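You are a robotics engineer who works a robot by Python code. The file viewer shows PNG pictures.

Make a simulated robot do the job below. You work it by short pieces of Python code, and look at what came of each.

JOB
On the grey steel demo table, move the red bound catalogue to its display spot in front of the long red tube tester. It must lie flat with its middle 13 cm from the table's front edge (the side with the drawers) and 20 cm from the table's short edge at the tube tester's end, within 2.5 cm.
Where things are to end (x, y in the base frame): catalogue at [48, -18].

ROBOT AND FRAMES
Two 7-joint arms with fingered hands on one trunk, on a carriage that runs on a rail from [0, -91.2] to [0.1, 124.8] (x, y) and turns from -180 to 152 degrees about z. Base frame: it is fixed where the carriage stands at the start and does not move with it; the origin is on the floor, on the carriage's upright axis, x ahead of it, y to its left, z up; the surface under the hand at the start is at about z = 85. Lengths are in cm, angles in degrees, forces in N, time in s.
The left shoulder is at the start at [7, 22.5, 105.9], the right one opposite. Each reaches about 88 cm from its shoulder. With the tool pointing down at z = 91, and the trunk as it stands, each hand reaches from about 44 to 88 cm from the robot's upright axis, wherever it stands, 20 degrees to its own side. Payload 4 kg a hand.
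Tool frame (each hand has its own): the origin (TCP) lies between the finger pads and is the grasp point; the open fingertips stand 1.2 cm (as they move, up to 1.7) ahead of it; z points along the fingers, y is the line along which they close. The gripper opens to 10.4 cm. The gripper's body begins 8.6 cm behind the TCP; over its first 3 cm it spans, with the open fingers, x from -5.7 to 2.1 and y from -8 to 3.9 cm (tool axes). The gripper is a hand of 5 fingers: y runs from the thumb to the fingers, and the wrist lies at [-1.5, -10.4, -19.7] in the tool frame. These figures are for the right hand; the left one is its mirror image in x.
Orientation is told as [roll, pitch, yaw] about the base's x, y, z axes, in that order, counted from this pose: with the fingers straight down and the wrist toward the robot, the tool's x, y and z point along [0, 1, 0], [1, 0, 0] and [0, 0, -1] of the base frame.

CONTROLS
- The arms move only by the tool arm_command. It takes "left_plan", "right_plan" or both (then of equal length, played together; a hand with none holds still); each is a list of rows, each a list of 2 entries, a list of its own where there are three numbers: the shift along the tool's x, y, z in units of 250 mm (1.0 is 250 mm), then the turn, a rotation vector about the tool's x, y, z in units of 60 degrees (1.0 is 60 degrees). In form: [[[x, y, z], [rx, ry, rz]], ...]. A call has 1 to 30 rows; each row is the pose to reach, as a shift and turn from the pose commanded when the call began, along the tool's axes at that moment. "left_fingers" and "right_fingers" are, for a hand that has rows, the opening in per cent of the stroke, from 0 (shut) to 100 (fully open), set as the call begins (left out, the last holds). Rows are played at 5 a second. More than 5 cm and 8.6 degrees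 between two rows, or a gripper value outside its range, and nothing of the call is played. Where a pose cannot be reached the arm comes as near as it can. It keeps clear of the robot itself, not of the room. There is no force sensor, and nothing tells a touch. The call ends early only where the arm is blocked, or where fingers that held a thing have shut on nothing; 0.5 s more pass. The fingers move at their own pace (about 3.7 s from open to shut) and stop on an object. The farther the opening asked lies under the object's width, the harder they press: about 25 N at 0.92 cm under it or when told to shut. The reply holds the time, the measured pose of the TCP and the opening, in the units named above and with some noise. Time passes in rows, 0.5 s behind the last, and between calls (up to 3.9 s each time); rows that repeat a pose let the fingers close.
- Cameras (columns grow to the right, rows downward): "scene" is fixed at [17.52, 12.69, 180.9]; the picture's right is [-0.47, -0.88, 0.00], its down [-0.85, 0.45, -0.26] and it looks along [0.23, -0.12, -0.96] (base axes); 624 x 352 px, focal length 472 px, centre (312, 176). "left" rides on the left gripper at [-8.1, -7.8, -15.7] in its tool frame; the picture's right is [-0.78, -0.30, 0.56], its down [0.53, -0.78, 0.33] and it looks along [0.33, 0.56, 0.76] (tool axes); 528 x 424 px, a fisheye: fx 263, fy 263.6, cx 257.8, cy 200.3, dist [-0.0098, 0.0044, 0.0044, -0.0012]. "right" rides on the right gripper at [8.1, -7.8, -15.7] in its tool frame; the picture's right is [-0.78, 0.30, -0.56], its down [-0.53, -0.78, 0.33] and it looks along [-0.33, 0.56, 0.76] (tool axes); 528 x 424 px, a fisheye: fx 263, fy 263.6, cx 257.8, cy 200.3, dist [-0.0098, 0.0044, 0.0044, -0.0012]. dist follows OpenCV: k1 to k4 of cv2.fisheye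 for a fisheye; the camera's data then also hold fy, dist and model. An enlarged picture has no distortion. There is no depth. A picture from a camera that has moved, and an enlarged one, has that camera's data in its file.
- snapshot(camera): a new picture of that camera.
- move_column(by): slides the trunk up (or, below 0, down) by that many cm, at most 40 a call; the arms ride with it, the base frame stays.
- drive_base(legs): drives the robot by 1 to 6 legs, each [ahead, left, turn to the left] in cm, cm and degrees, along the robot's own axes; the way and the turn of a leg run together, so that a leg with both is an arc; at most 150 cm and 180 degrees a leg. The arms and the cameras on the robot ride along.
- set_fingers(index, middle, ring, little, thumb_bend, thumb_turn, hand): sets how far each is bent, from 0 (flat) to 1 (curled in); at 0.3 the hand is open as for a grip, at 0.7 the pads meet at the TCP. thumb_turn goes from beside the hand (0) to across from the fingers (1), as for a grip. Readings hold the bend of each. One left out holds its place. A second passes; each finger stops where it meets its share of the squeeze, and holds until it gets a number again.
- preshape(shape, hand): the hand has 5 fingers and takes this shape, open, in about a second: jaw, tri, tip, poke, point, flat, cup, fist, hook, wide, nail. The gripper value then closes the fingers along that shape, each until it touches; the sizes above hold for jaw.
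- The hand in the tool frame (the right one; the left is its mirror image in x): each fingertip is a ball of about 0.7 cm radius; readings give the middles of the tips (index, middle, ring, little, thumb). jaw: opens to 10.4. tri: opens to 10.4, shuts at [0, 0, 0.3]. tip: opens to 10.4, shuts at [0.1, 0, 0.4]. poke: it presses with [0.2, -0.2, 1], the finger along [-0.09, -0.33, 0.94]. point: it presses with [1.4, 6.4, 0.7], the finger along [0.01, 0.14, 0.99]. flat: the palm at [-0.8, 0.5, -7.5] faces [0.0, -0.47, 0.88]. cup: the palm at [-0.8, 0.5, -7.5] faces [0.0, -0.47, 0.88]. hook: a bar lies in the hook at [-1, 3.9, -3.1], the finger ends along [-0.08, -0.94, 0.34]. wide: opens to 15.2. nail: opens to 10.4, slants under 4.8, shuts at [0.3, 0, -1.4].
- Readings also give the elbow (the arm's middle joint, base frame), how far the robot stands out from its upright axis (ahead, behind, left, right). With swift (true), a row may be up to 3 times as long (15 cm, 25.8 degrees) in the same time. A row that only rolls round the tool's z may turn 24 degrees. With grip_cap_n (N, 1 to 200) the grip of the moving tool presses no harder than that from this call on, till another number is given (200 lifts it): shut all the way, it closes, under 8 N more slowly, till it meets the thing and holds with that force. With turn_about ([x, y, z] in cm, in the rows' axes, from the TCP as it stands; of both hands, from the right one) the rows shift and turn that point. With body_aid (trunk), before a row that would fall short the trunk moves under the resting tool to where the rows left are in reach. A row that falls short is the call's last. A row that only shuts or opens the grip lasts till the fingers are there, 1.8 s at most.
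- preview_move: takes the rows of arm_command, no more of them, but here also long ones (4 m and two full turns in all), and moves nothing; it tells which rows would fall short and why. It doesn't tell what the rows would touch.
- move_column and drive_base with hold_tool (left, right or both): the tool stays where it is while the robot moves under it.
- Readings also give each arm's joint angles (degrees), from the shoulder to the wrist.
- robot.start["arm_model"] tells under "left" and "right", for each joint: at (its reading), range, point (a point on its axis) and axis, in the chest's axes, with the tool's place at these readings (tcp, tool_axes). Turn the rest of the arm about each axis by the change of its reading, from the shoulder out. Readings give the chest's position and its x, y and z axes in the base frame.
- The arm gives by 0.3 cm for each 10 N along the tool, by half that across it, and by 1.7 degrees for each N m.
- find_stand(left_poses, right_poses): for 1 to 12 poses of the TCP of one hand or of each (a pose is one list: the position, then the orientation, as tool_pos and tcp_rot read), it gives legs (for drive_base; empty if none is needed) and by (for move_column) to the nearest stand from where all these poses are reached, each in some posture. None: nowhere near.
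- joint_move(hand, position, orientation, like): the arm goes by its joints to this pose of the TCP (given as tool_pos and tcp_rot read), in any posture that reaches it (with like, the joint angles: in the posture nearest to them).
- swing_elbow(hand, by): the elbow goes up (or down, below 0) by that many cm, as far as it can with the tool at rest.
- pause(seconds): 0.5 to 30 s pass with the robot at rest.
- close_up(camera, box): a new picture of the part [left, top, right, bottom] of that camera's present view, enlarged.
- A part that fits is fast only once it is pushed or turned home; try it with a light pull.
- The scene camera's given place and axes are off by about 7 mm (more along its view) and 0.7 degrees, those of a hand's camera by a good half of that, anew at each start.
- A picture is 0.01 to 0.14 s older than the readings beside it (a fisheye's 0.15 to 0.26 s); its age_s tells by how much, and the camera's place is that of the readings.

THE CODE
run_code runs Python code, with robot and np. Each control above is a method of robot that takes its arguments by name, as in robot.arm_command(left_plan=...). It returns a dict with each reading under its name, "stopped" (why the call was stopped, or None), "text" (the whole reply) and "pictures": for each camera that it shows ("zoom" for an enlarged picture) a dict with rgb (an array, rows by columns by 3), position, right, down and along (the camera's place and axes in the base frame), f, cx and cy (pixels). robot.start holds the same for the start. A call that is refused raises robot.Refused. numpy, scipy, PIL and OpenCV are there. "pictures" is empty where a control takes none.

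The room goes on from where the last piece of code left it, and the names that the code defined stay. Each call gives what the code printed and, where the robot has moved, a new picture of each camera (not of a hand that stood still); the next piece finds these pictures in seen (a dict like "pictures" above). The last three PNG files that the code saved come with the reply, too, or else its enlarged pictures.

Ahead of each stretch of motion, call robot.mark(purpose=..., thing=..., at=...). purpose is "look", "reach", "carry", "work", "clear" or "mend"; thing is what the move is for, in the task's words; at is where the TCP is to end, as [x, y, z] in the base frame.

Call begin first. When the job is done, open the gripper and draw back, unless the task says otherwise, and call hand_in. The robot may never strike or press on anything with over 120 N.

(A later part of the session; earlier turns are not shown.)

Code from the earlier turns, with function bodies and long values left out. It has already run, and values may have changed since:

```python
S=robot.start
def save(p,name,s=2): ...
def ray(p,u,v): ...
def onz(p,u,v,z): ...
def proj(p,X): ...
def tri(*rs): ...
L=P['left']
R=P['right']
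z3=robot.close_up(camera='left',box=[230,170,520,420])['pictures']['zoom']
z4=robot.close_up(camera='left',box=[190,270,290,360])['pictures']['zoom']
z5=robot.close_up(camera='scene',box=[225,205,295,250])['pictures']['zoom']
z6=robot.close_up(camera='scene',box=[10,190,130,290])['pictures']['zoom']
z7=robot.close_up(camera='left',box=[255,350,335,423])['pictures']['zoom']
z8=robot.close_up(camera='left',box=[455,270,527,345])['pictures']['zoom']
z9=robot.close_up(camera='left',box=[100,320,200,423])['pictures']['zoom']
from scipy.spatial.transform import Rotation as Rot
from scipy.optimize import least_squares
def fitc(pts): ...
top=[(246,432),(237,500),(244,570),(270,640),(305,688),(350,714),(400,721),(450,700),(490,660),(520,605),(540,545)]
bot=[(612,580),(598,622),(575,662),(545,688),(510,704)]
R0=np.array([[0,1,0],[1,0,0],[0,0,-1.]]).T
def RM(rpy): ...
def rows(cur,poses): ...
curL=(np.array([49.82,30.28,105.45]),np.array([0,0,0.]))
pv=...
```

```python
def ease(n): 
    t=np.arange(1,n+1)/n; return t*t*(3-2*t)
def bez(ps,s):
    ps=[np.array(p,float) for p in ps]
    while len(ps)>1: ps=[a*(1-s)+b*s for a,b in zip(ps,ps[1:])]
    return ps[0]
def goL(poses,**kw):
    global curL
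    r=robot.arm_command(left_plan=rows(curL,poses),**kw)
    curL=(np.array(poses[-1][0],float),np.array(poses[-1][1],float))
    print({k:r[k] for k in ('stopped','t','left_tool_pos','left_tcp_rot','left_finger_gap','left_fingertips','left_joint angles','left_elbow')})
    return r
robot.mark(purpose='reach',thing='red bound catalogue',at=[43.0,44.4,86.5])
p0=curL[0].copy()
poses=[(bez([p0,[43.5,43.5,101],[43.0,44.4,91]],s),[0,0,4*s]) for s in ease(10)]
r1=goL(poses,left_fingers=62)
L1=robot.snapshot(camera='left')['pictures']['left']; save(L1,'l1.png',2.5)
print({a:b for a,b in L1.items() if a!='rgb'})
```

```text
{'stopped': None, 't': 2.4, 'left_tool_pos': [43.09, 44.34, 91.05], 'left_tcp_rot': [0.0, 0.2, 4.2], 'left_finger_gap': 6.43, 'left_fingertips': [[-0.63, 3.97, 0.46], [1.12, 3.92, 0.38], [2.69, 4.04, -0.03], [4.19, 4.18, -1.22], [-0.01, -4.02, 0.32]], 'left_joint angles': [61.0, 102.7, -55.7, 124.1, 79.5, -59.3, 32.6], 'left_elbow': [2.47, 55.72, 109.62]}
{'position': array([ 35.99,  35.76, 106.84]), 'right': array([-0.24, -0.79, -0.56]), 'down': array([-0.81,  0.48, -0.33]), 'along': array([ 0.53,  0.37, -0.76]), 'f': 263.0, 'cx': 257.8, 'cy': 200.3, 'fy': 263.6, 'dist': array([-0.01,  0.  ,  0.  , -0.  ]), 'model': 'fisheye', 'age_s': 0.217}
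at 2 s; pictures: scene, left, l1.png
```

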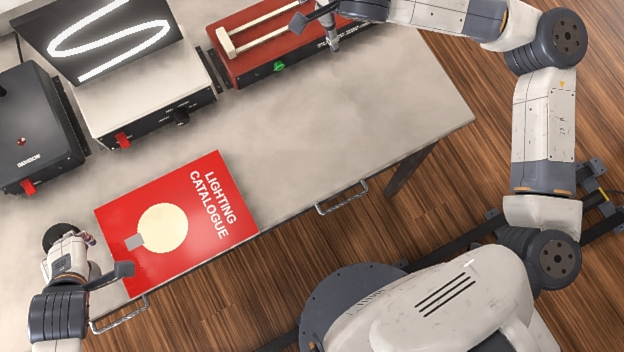

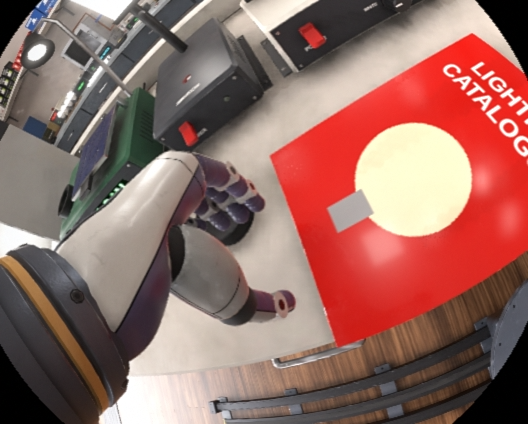

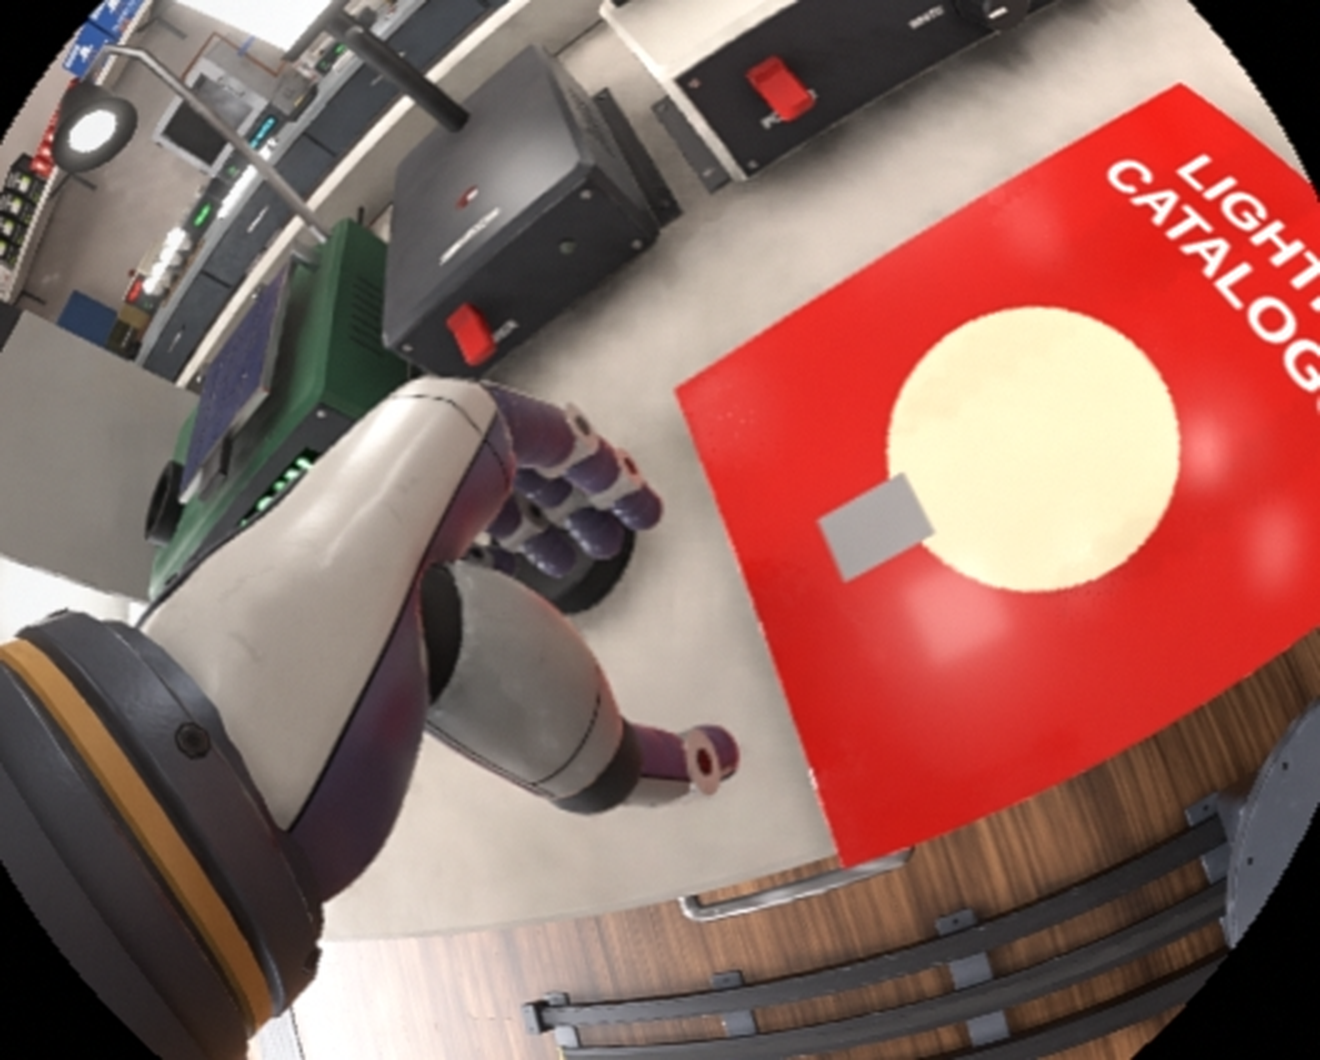

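```python
for n,ra,b in [('far left',ray(z4,354,65.5),(675,388)),('near left',ray(z7,259,335.5),(843,868)),('far right',ray(z3,200,27.5),(1181,82))]:
    print(n,tri(ra,ray(L1,b[0]/2.5,b[1]/2.5)),onz(L1,b[0]/2.5,b[1]/2.5,87))
print('puck bottom',[onz(L1,u/2.5,v/2.5,85) for u,v in [(635,540),(622,580),(600,603),(572,614)]])
Rm=RM(r1['left_tcp_rot'])
for t in r1['left_fingertips']:
    X=np.array(r1['left_tool_pos'])+Rm@np.array(t); print(X,proj(L1,X)*2.5, 'to puck rim',np.hypot(X[0]-51.3,X[1]-50.5)-3.5)
sc1=robot.close_up(camera='scene',box=[30,135,290,310])['pictures']['zoom']; save(sc1,'s1.png',2)
```

```text
far left (array([54.34, 42.76, 86.38]), [np.float64(0.08811670118814158), np.float64(0.0881167011881383)]) [53.85 42.63 87.  ]
near left (array([34.47, 42.68, 86.64]), [np.float64(0.08989904552984501), np.float64(0.08989904552984375)]) [34.57 42.6  87.  ]
far right (array([54.38, 14.8 , 86.32]), [np.float64(0.20218147381978596), np.float64(0.20218147381977752)]) [53.96 15.57 87.  ]
puck bottom [array([49.65, 47.42, 85.  ]), array([48.23, 48.55, 85.  ]), array([47.75, 49.9 , 85.  ]), array([47.93, 51.49, 85.  ])]
[47.09 44.   90.58] [639.05 509.44] to puck rim 4.240246235136682
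[46.92 45.74 90.66] [597.57 537.84] to puck rim 2.9682489751794456
[46.92 47.32 91.07] [554.79 555.26] to puck rim 1.9116410554543632
[46.96 48.83 92.26] [499.25 564.35] to puck rim 1.1555557426914476
[39.08 44.04 90.74] [704.53 749.35] to puck rim 10.324147799337458
at 2 s; pictures: s1.png
```

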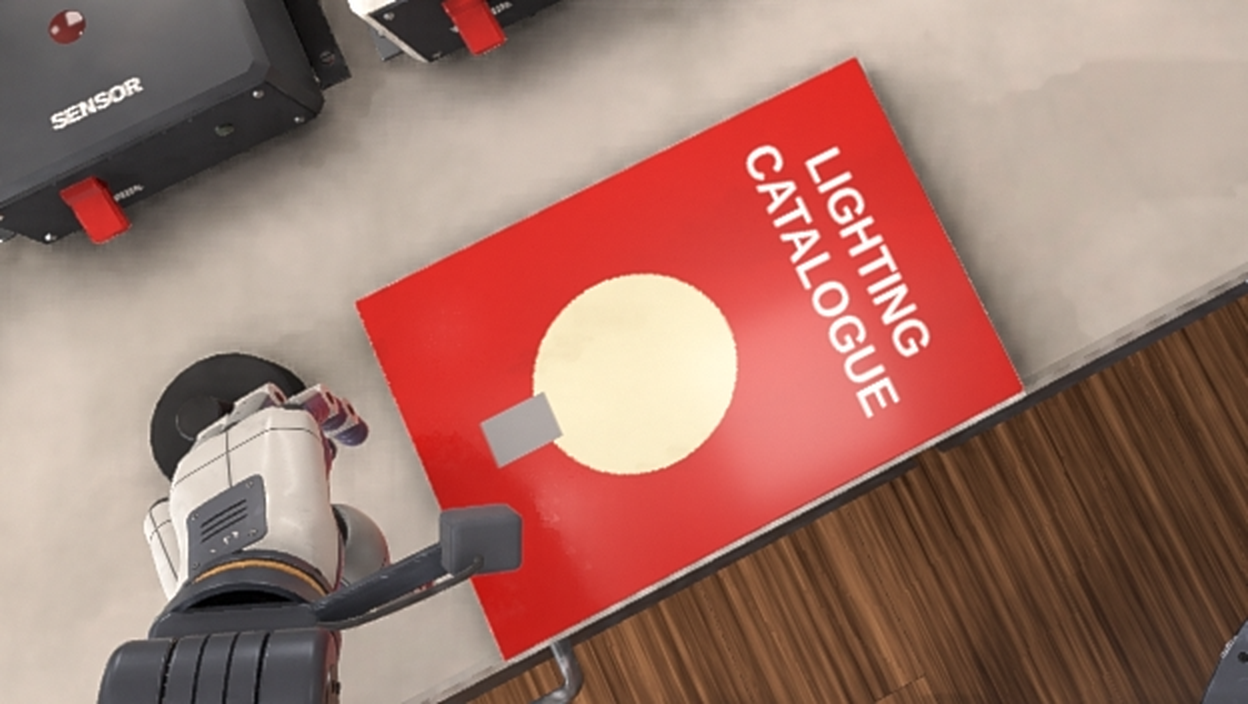

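```python
A=np.array([42.75,44.45,86.45]); B=np.array([46.4,-2.65,86.45])
M=A+(B-A)*0.6
robot.mark(purpose='reach',thing='red bound catalogue',at=list(map(float,A)))
p0=curL[0].copy()
r2=goL([(p0+(A-p0)*s,[0,0,4]) for s in ease(5)])
if r2['stopped'] is None and abs(r2['left_tool_pos'][2]-A[2])<0.3:
    robot.mark(purpose='work',thing='red bound catalogue',at=list(map(float,B)))
    r3=goL([(A+(M-A)*s,[0,0,4]) for s in ease(20)])
L2=robot.snapshot(camera='left')['pictures']['left']; save(L2,'l2.png',2.5)
sc2=robot.close_up(camera='scene',box=[130,70,420,260])['pictures']['zoom']; save(sc2,'s2.png',2)
```

```text
{'stopped': None, 't': 3.9, 'left_tool_pos': [42.71, 44.42, 86.3], 'left_tcp_rot': [0.1, 0.2, 4.1], 'left_finger_gap': 6.43, 'left_fingertips': [[-0.63, 3.97, 0.46], [1.12, 3.92, 0.38], [2.69, 4.04, -0.03], [4.19, 4.18, -1.22], [-0.01, -4.02, 0.32]], 'left_joint angles': [60.4, 103.1, -64.4, 125.2, 72.7, -51.9, 35.7], 'left_elbow': [2.33, 55.94, 109.78]}
{'stopped': None, 't': 8.2, 'left_tool_pos': [44.93, 16.36, 86.36], 'left_tcp_rot': [0.1, 0.2, 4.2], 'left_finger_gap': 6.16, 'left_fingertips': [[-0.57, 3.79, 0.43], [1.12, 3.92, 0.38], [2.69, 4.04, -0.03], [4.19, 4.18, -1.22], [0.1, -3.86, 0.29]], 'left_joint angles': [67.1, 50.0, -64.4, 137.0, 47.9, -101.0, 78.2], 'left_elbow': [28.77, 47.44, 97.75]}
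at 8 s; pictures: scene, left, l2.png, s2.png
```

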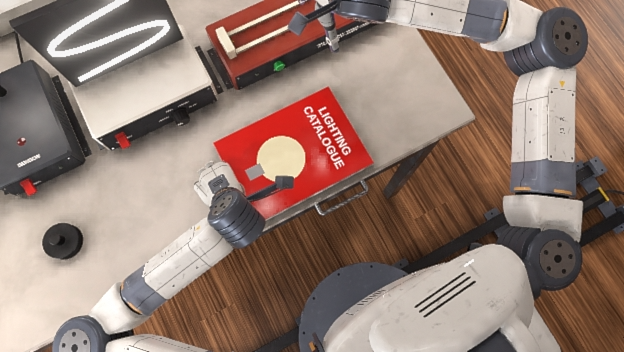

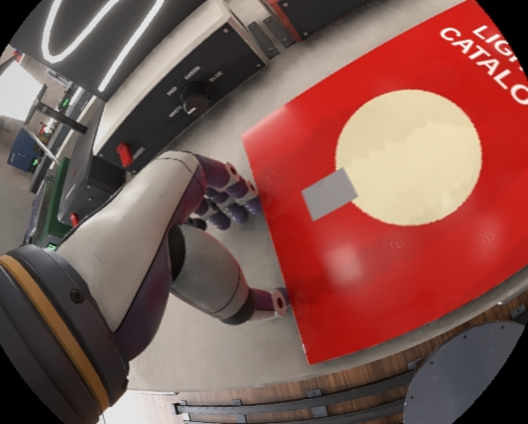

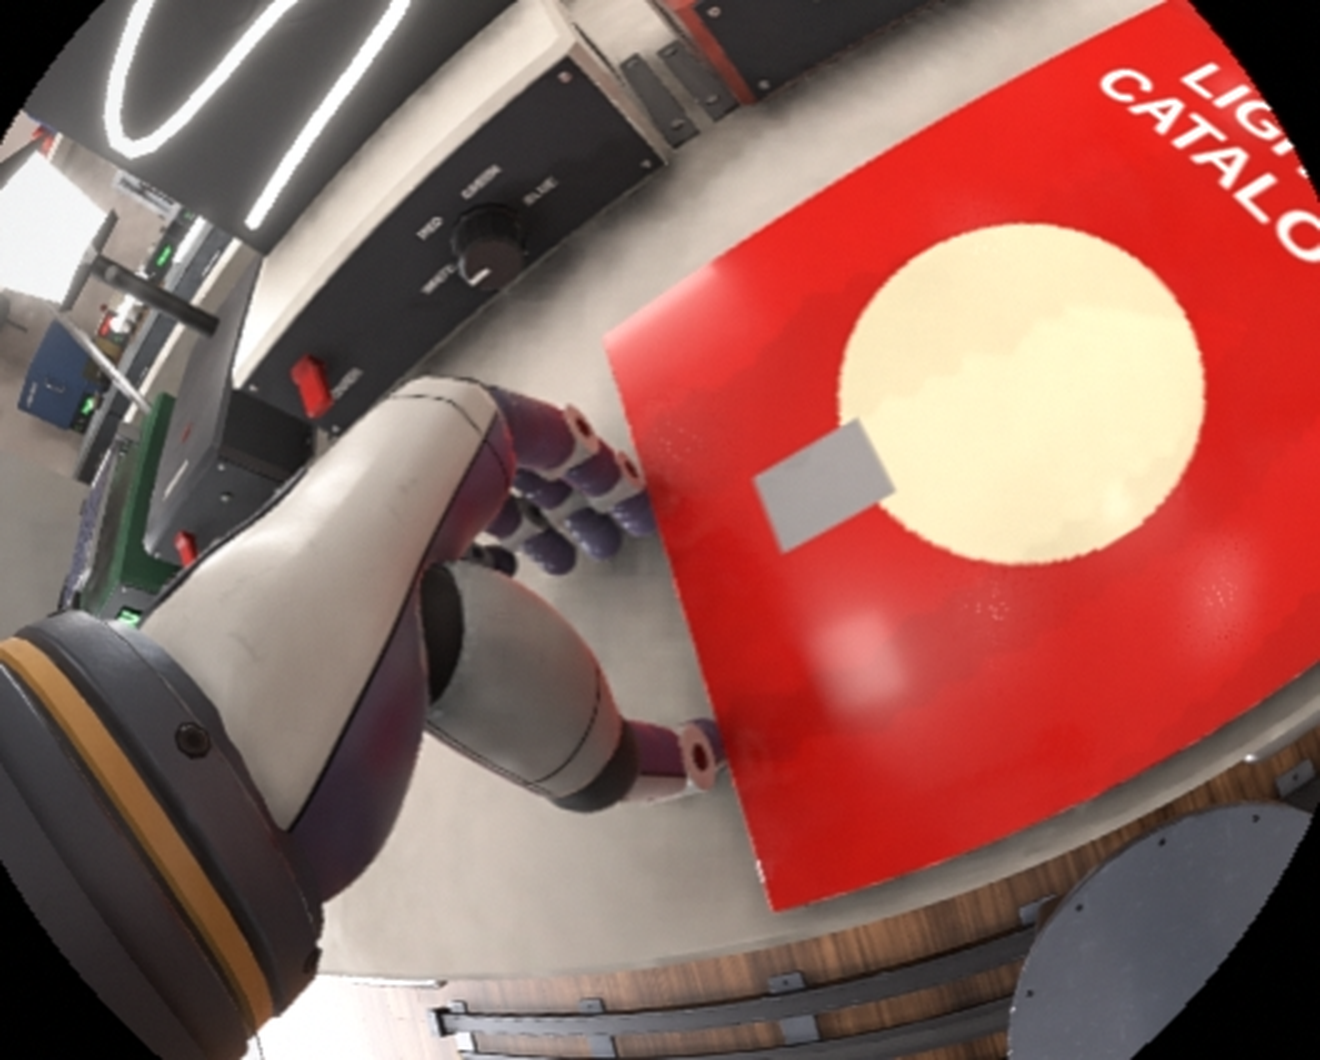

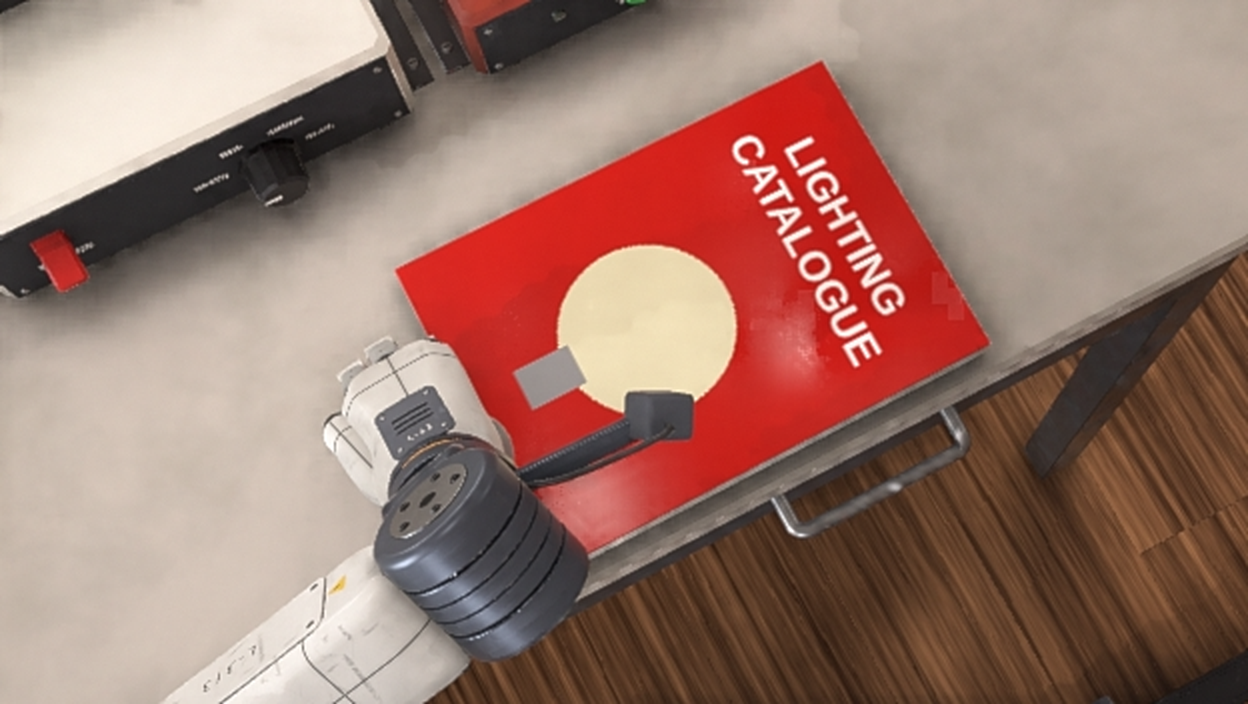

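```python
c=[onz(sc2,u/2,v/2,86.9) for u,v in [(396,270),(822,60),(989,343)]]
print(c,'centre scene',(c[0]+c[2])/2)
c0=[onz(sc1,u/2,v/2,86.9) for u,v in [(356,302),(857,57),(1023,389),(505,661)]]
print(c0,'start centre scene',np.mean(c0,0))
a,b=onz(L2,604/2.5,337/2.5,86.7),onz(L2,775/2.5,911/2.5,86.7)
e=(a-b)/np.linalg.norm(a-b); n=np.array([e[1],-e[0],0]); print(a,b,np.linalg.norm(a-b),'centre hand',(a+b)/2+n*13.95)
am=S['arm_model']['left']
def fk(q):
    T=np.eye(4); pts=[]
    for i in range(7):
        p=np.array(am['point'][i]); Rr=Rot.from_rotvec(np.array(am['axis'][i])*np.radians(q[i]-am['at'][i])).as_matrix()
        pts.append((T@np.r_[p,1])[:3]+[0,0,105.84])
        Ti=np.eye(4);Ti[:3,:3]=Rr;Ti[:3,3]=p-Rr@p;T=T@Ti
    return (T@np.r_[am['tcp'],1])[:3]+[0,0,105.84],T[:3,:3]@np.array(am['tool_axes']).T,pts
q=np.array(r3['left_joint angles']); print(fk(q)[0],fk(q)[2][3],r3['chest position'])
for ez in (106,102,98,94,90):
    def f(q):
        p,Rr,pts=fk(q); return np.r_[p-B,20*Rot.from_matrix(Rr@RM([0,0,4]).T).as_rotvec(),pts[3][2]-ez]
    s=least_squares(f,q); print(ez,s.x,fk(s.x)[2][3],round(s.cost,3))
print(robot.preview_move(left_plan=rows(curL,[(M+(B-M)*s,[0,0,4]) for s in ease(14)]))['text'])
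```

```text
[array([56.46, 15.46, 86.9 ]), array([ 56.54, -12.18,  86.9 ]), array([ 36.83, -12.14,  86.9 ])] centre scene [46.65  1.66 86.9 ]
[array([54.82, 43.02, 86.9 ]), array([54.75, 15.23, 86.9 ]), array([35.07, 15.31, 86.9 ]), array([35.01, 43.05, 86.9 ])] start centre scene [44.91 29.15 86.9 ]
[55.8  14.93 86.7 ] [35.97 14.96 86.7 ] 19.836276873523797 centre hand [45.86  1.   86.7 ]
[44.88 16.3  86.36] [28.74 47.39 97.6 ] [0.01, 0.02, 105.94]
106 [ 90.24  15.88 -89.62 117.28  54.39 -99.43 102.24] [ 40.25  29.88 106.  ] 0.0
102 [  82.94   15.42  -82.9   117.28   49.29 -105.28   97.54] [ 40.08  29.63 102.  ] 0.0
98 [  75.62   14.11  -76.18  117.28   43.38 -110.79   92.01] [39.52 28.91 98.  ] 0.0
94 [  68.2    11.87  -69.41  117.29   36.33 -115.92   85.33] [38.52 27.66 94.  ] 0.0
90 [  60.58    8.51  -62.51  117.29   27.59 -120.53   76.97] [36.97 25.78 90.  ] 0.0
every row is in reach
left fingertips at the last pose, as now bent (base frame): [[50.3, -3.0, 86.1], [50.2, -1.3, 86.1], [50.2, 0.3, 86.5], [50.3, 1.9, 87.7], [42.6, -2.8, 86.2]]
at 8 s; pictures: scene
```

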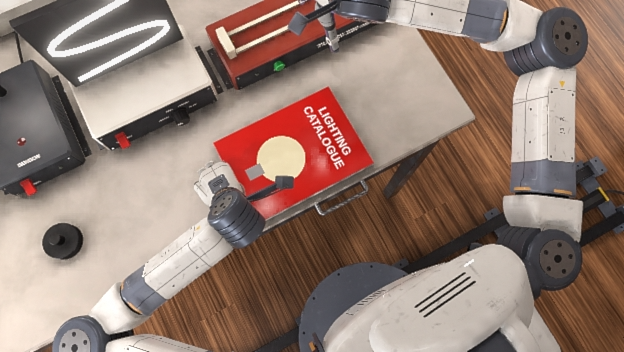

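```python
B=M+np.array([2.0,-19.0,0])
robot.mark(purpose='work',thing='red bound catalogue',at=list(map(float,B)))
r4=goL([(M+(B-M)*s,[0,0,4]) for s in ease(15)])
L3=robot.snapshot(camera='left')['pictures']['left']; save(L3,'l3.png',2.5)
sc3=robot.close_up(camera='scene',box=[230,15,500,210])['pictures']['zoom']; save(sc3,'s3.png',2)
```

```text
{'stopped': None, 't': 11.5, 'left_tool_pos': [46.91, -2.73, 86.46], 'left_tcp_rot': [0.1, 0.2, 4.2], 'left_finger_gap': 6.25, 'left_fingertips': [[-0.57, 3.79, 0.43], [1.12, 3.92, 0.38], [2.69, 4.04, -0.03], [4.19, 4.18, -1.22], [0.08, -3.85, 0.3]], 'left_joint angles': [88.0, 15.6, -87.0, 116.0, 53.2, -101.1, 99.8], 'left_elbow': [40.4, 29.34, 104.71]}
at 11 s; pictures: scene, left, l3.png, s3.png
```

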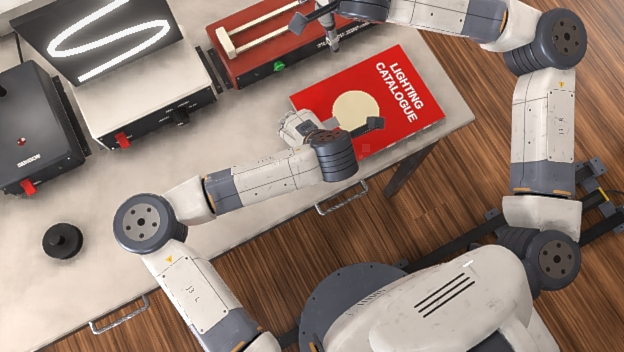

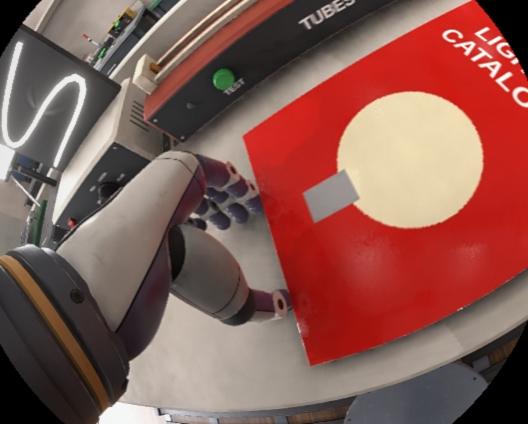

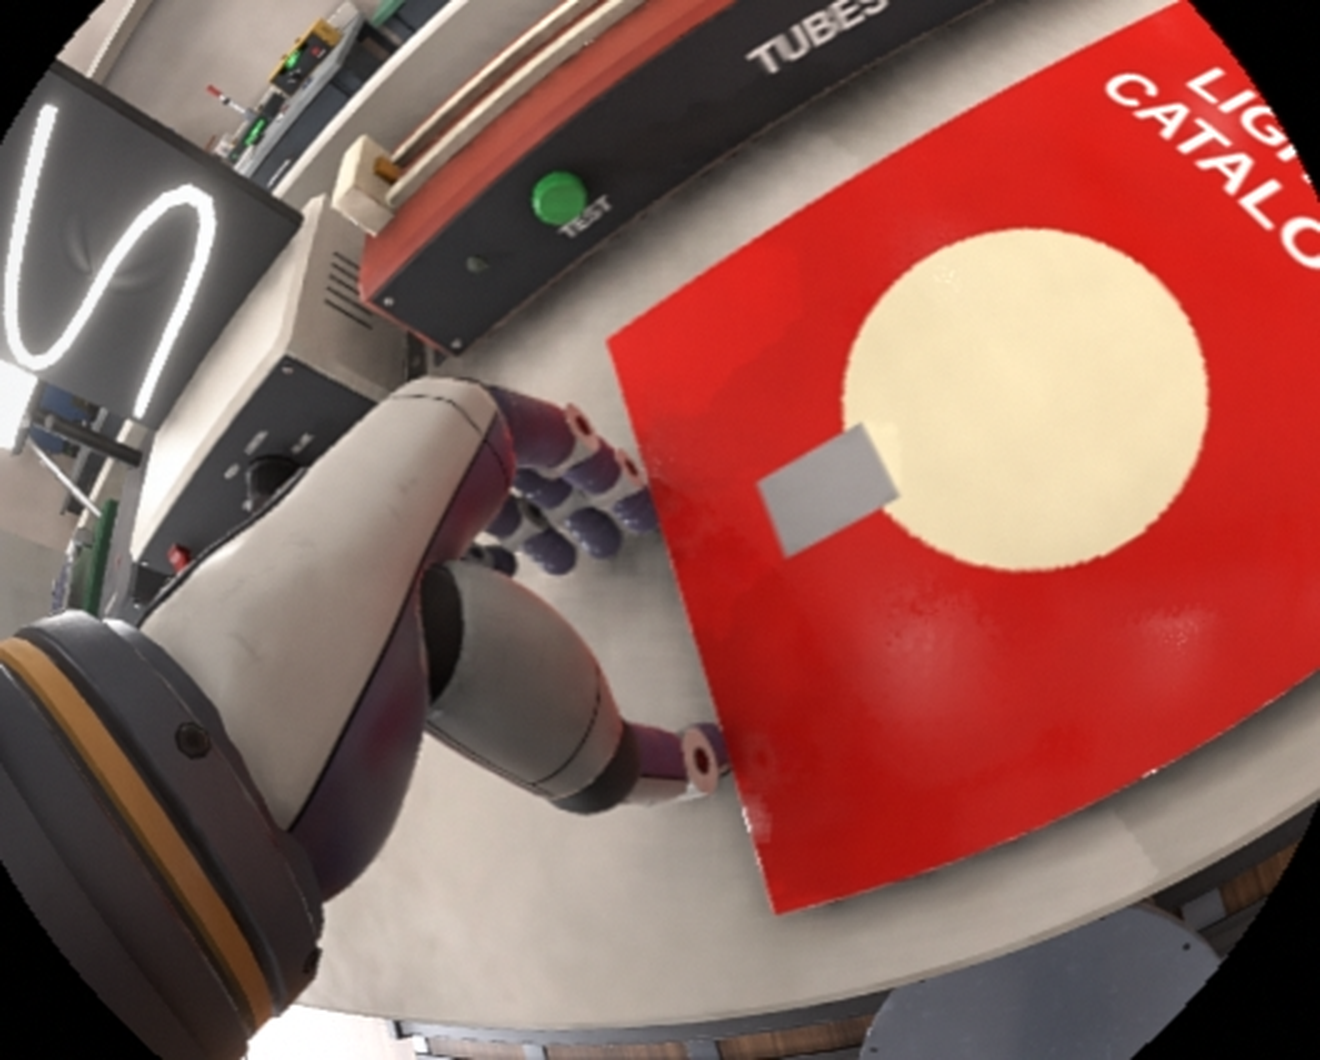

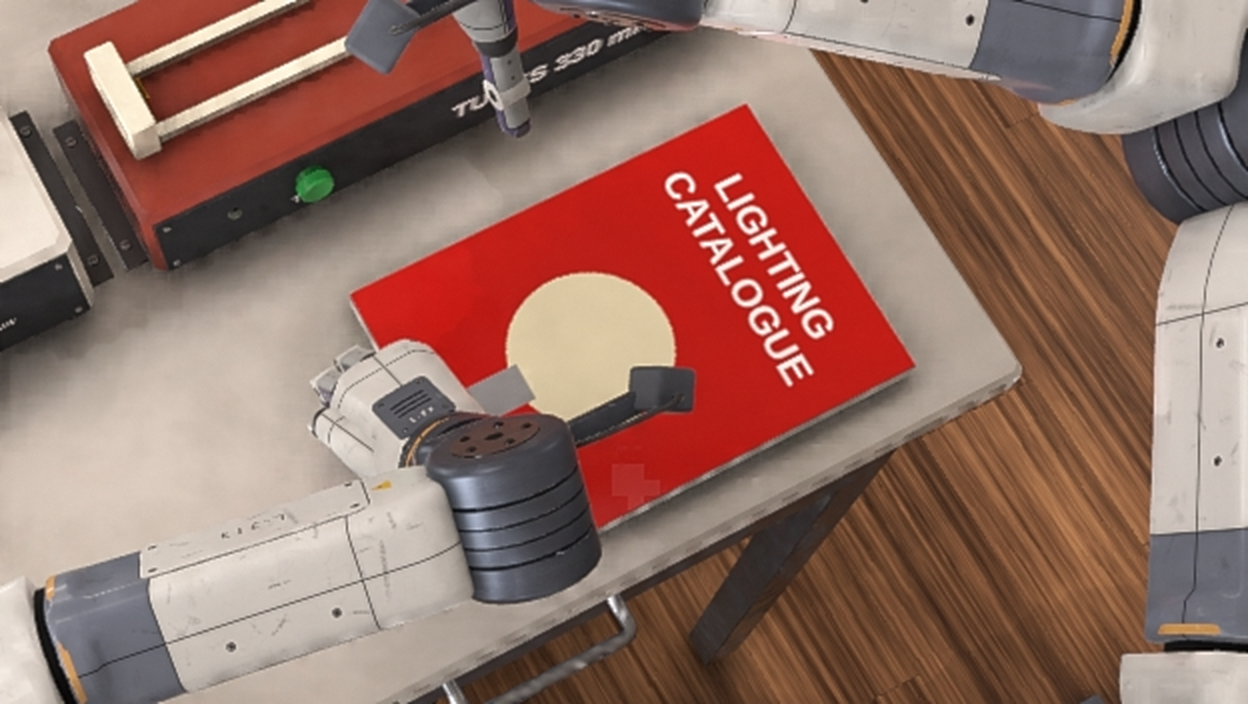

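```python
c=[onz(sc3,u/2,v/2,86.9) for u,v in [(350,295),(746,104),(915,365)]]
ce=(c[0]+c[2])/2; print(c,'centre',ce)
def dl(p,a,b):
    e=(b-a)[:2]/np.linalg.norm((b-a)[:2]); d=(p-a)[:2]; return abs(e[0]*d[1]-e[1]*d[0])
k=onz(sc3,1023/2,373/2,84.6); f_=onz(sc3,620/2,585/2,84.6); s_=onz(sc3,812/2,50/2,84.8)
print(k,f_,s_,'from front',dl(ce,k,f_),'from short',dl(ce,k,s_))
a,b=onz(L3,607/2.5,340/2.5,86.8),onz(L3,777/2.5,915/2.5,86.8)
e=(a-b)/np.linalg.norm(a-b); n=np.array([e[1],-e[0],0]); print('centre hand',(a+b)/2+n*13.9)
E=np.array([47,14,102.])
ret=[(bez([B,B+[0,5,1.5],E],s),[0,0,4]) for s in ease(10)]
print(robot.preview_move(left_plan=rows(curL,ret))['text'])
```

```text
[array([58.36, -3.46, 86.9 ]), array([ 58.25, -31.06,  86.9 ]), array([ 38.58, -30.97,  86.9 ])] centre [ 48.47 -17.22  86.9 ]
[ 35.57 -37.55  84.6 ] [35.49 -9.34 84.6 ] [ 60.51 -37.76  84.8 ] from front 12.959233933697087 from short 20.438418923342564
centre hand [ 47.77 -18.02  86.8 ]
every row is in reach
left fingertips at the last pose, as now bent (base frame): [[50.9, 13.7, 101.6], [50.8, 15.4, 101.6], [50.8, 17.0, 102.0], [50.9, 18.6, 103.2], [43.1, 13.8, 101.7]]
at 11 s; pictures: scene
```

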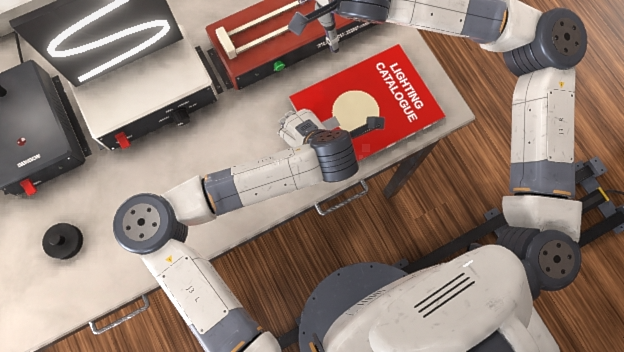

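```python
robot.mark(purpose='clear',thing='red bound catalogue',at=list(map(float,E)))
r5=goL(ret,left_fingers=100)
sc4=robot.close_up(camera='scene',box=[230,15,500,210])['pictures']['zoom']; save(sc4,'s4.png',2)
print(r5['right_tool_pos'])
```

```text
{'stopped': None, 't': 13.9, 'left_tool_pos': [47.08, 14.11, 102.33], 'left_tcp_rot': [-0.1, 0.3, 4.1], 'left_finger_gap': 9.86, 'left_fingertips': [[-0.64, 5.83, 0.26], [1.13, 5.96, 0.44], [2.77, 5.9, 0.1], [4.17, 5.39, -1.72], [0.07, -5.87, 0.17]], 'left_joint angles': [104.2, 45.0, -73.6, 124.0, 76.3, -101.1, 78.9], 'left_elbow': [31.79, 45.09, 112.67]}
[61.17, -12.54, 104.04]
at 14 s; pictures: scene, left, s4.png
```

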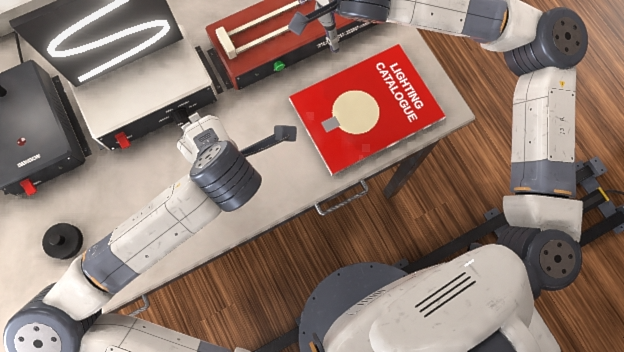

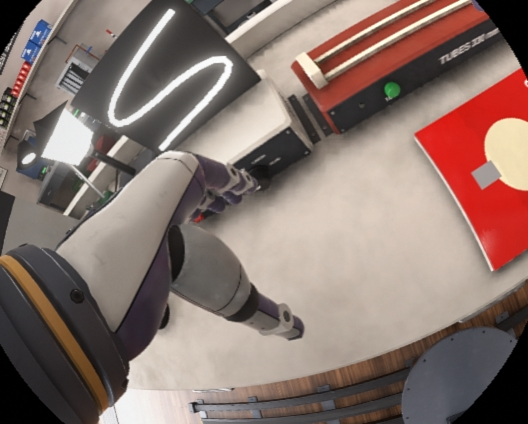

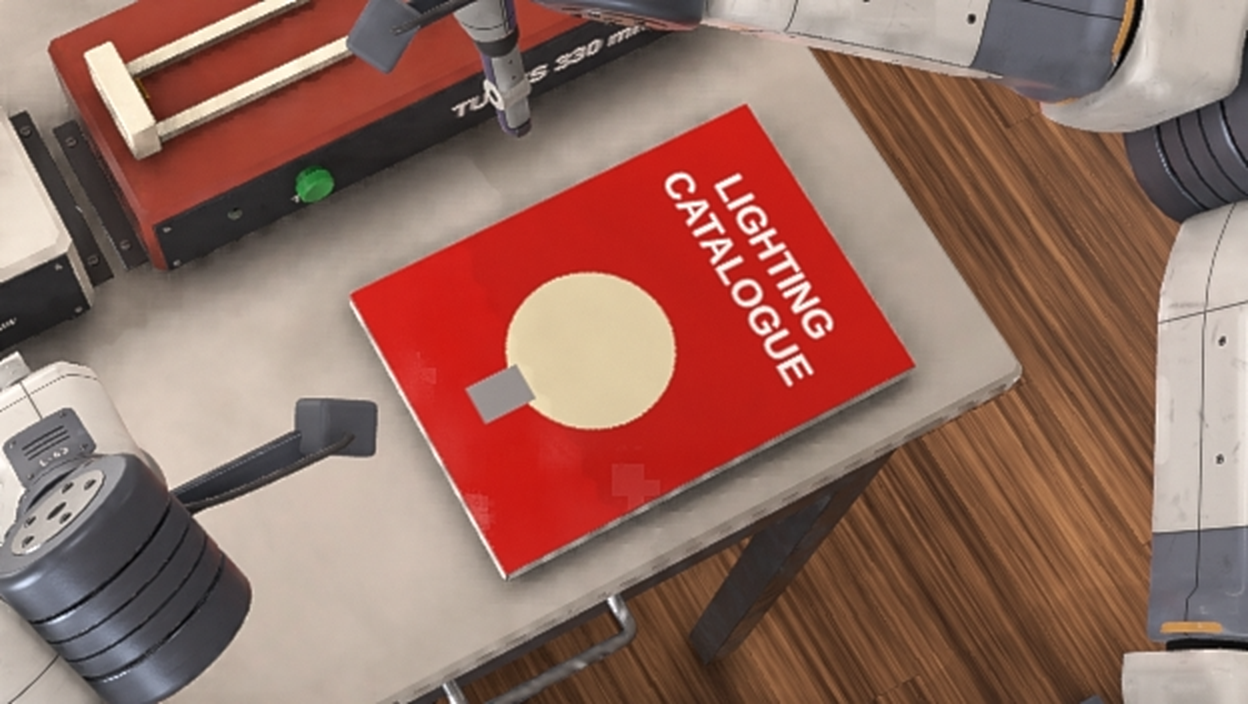

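Request:
hand_in()

```text
Handed in.
```

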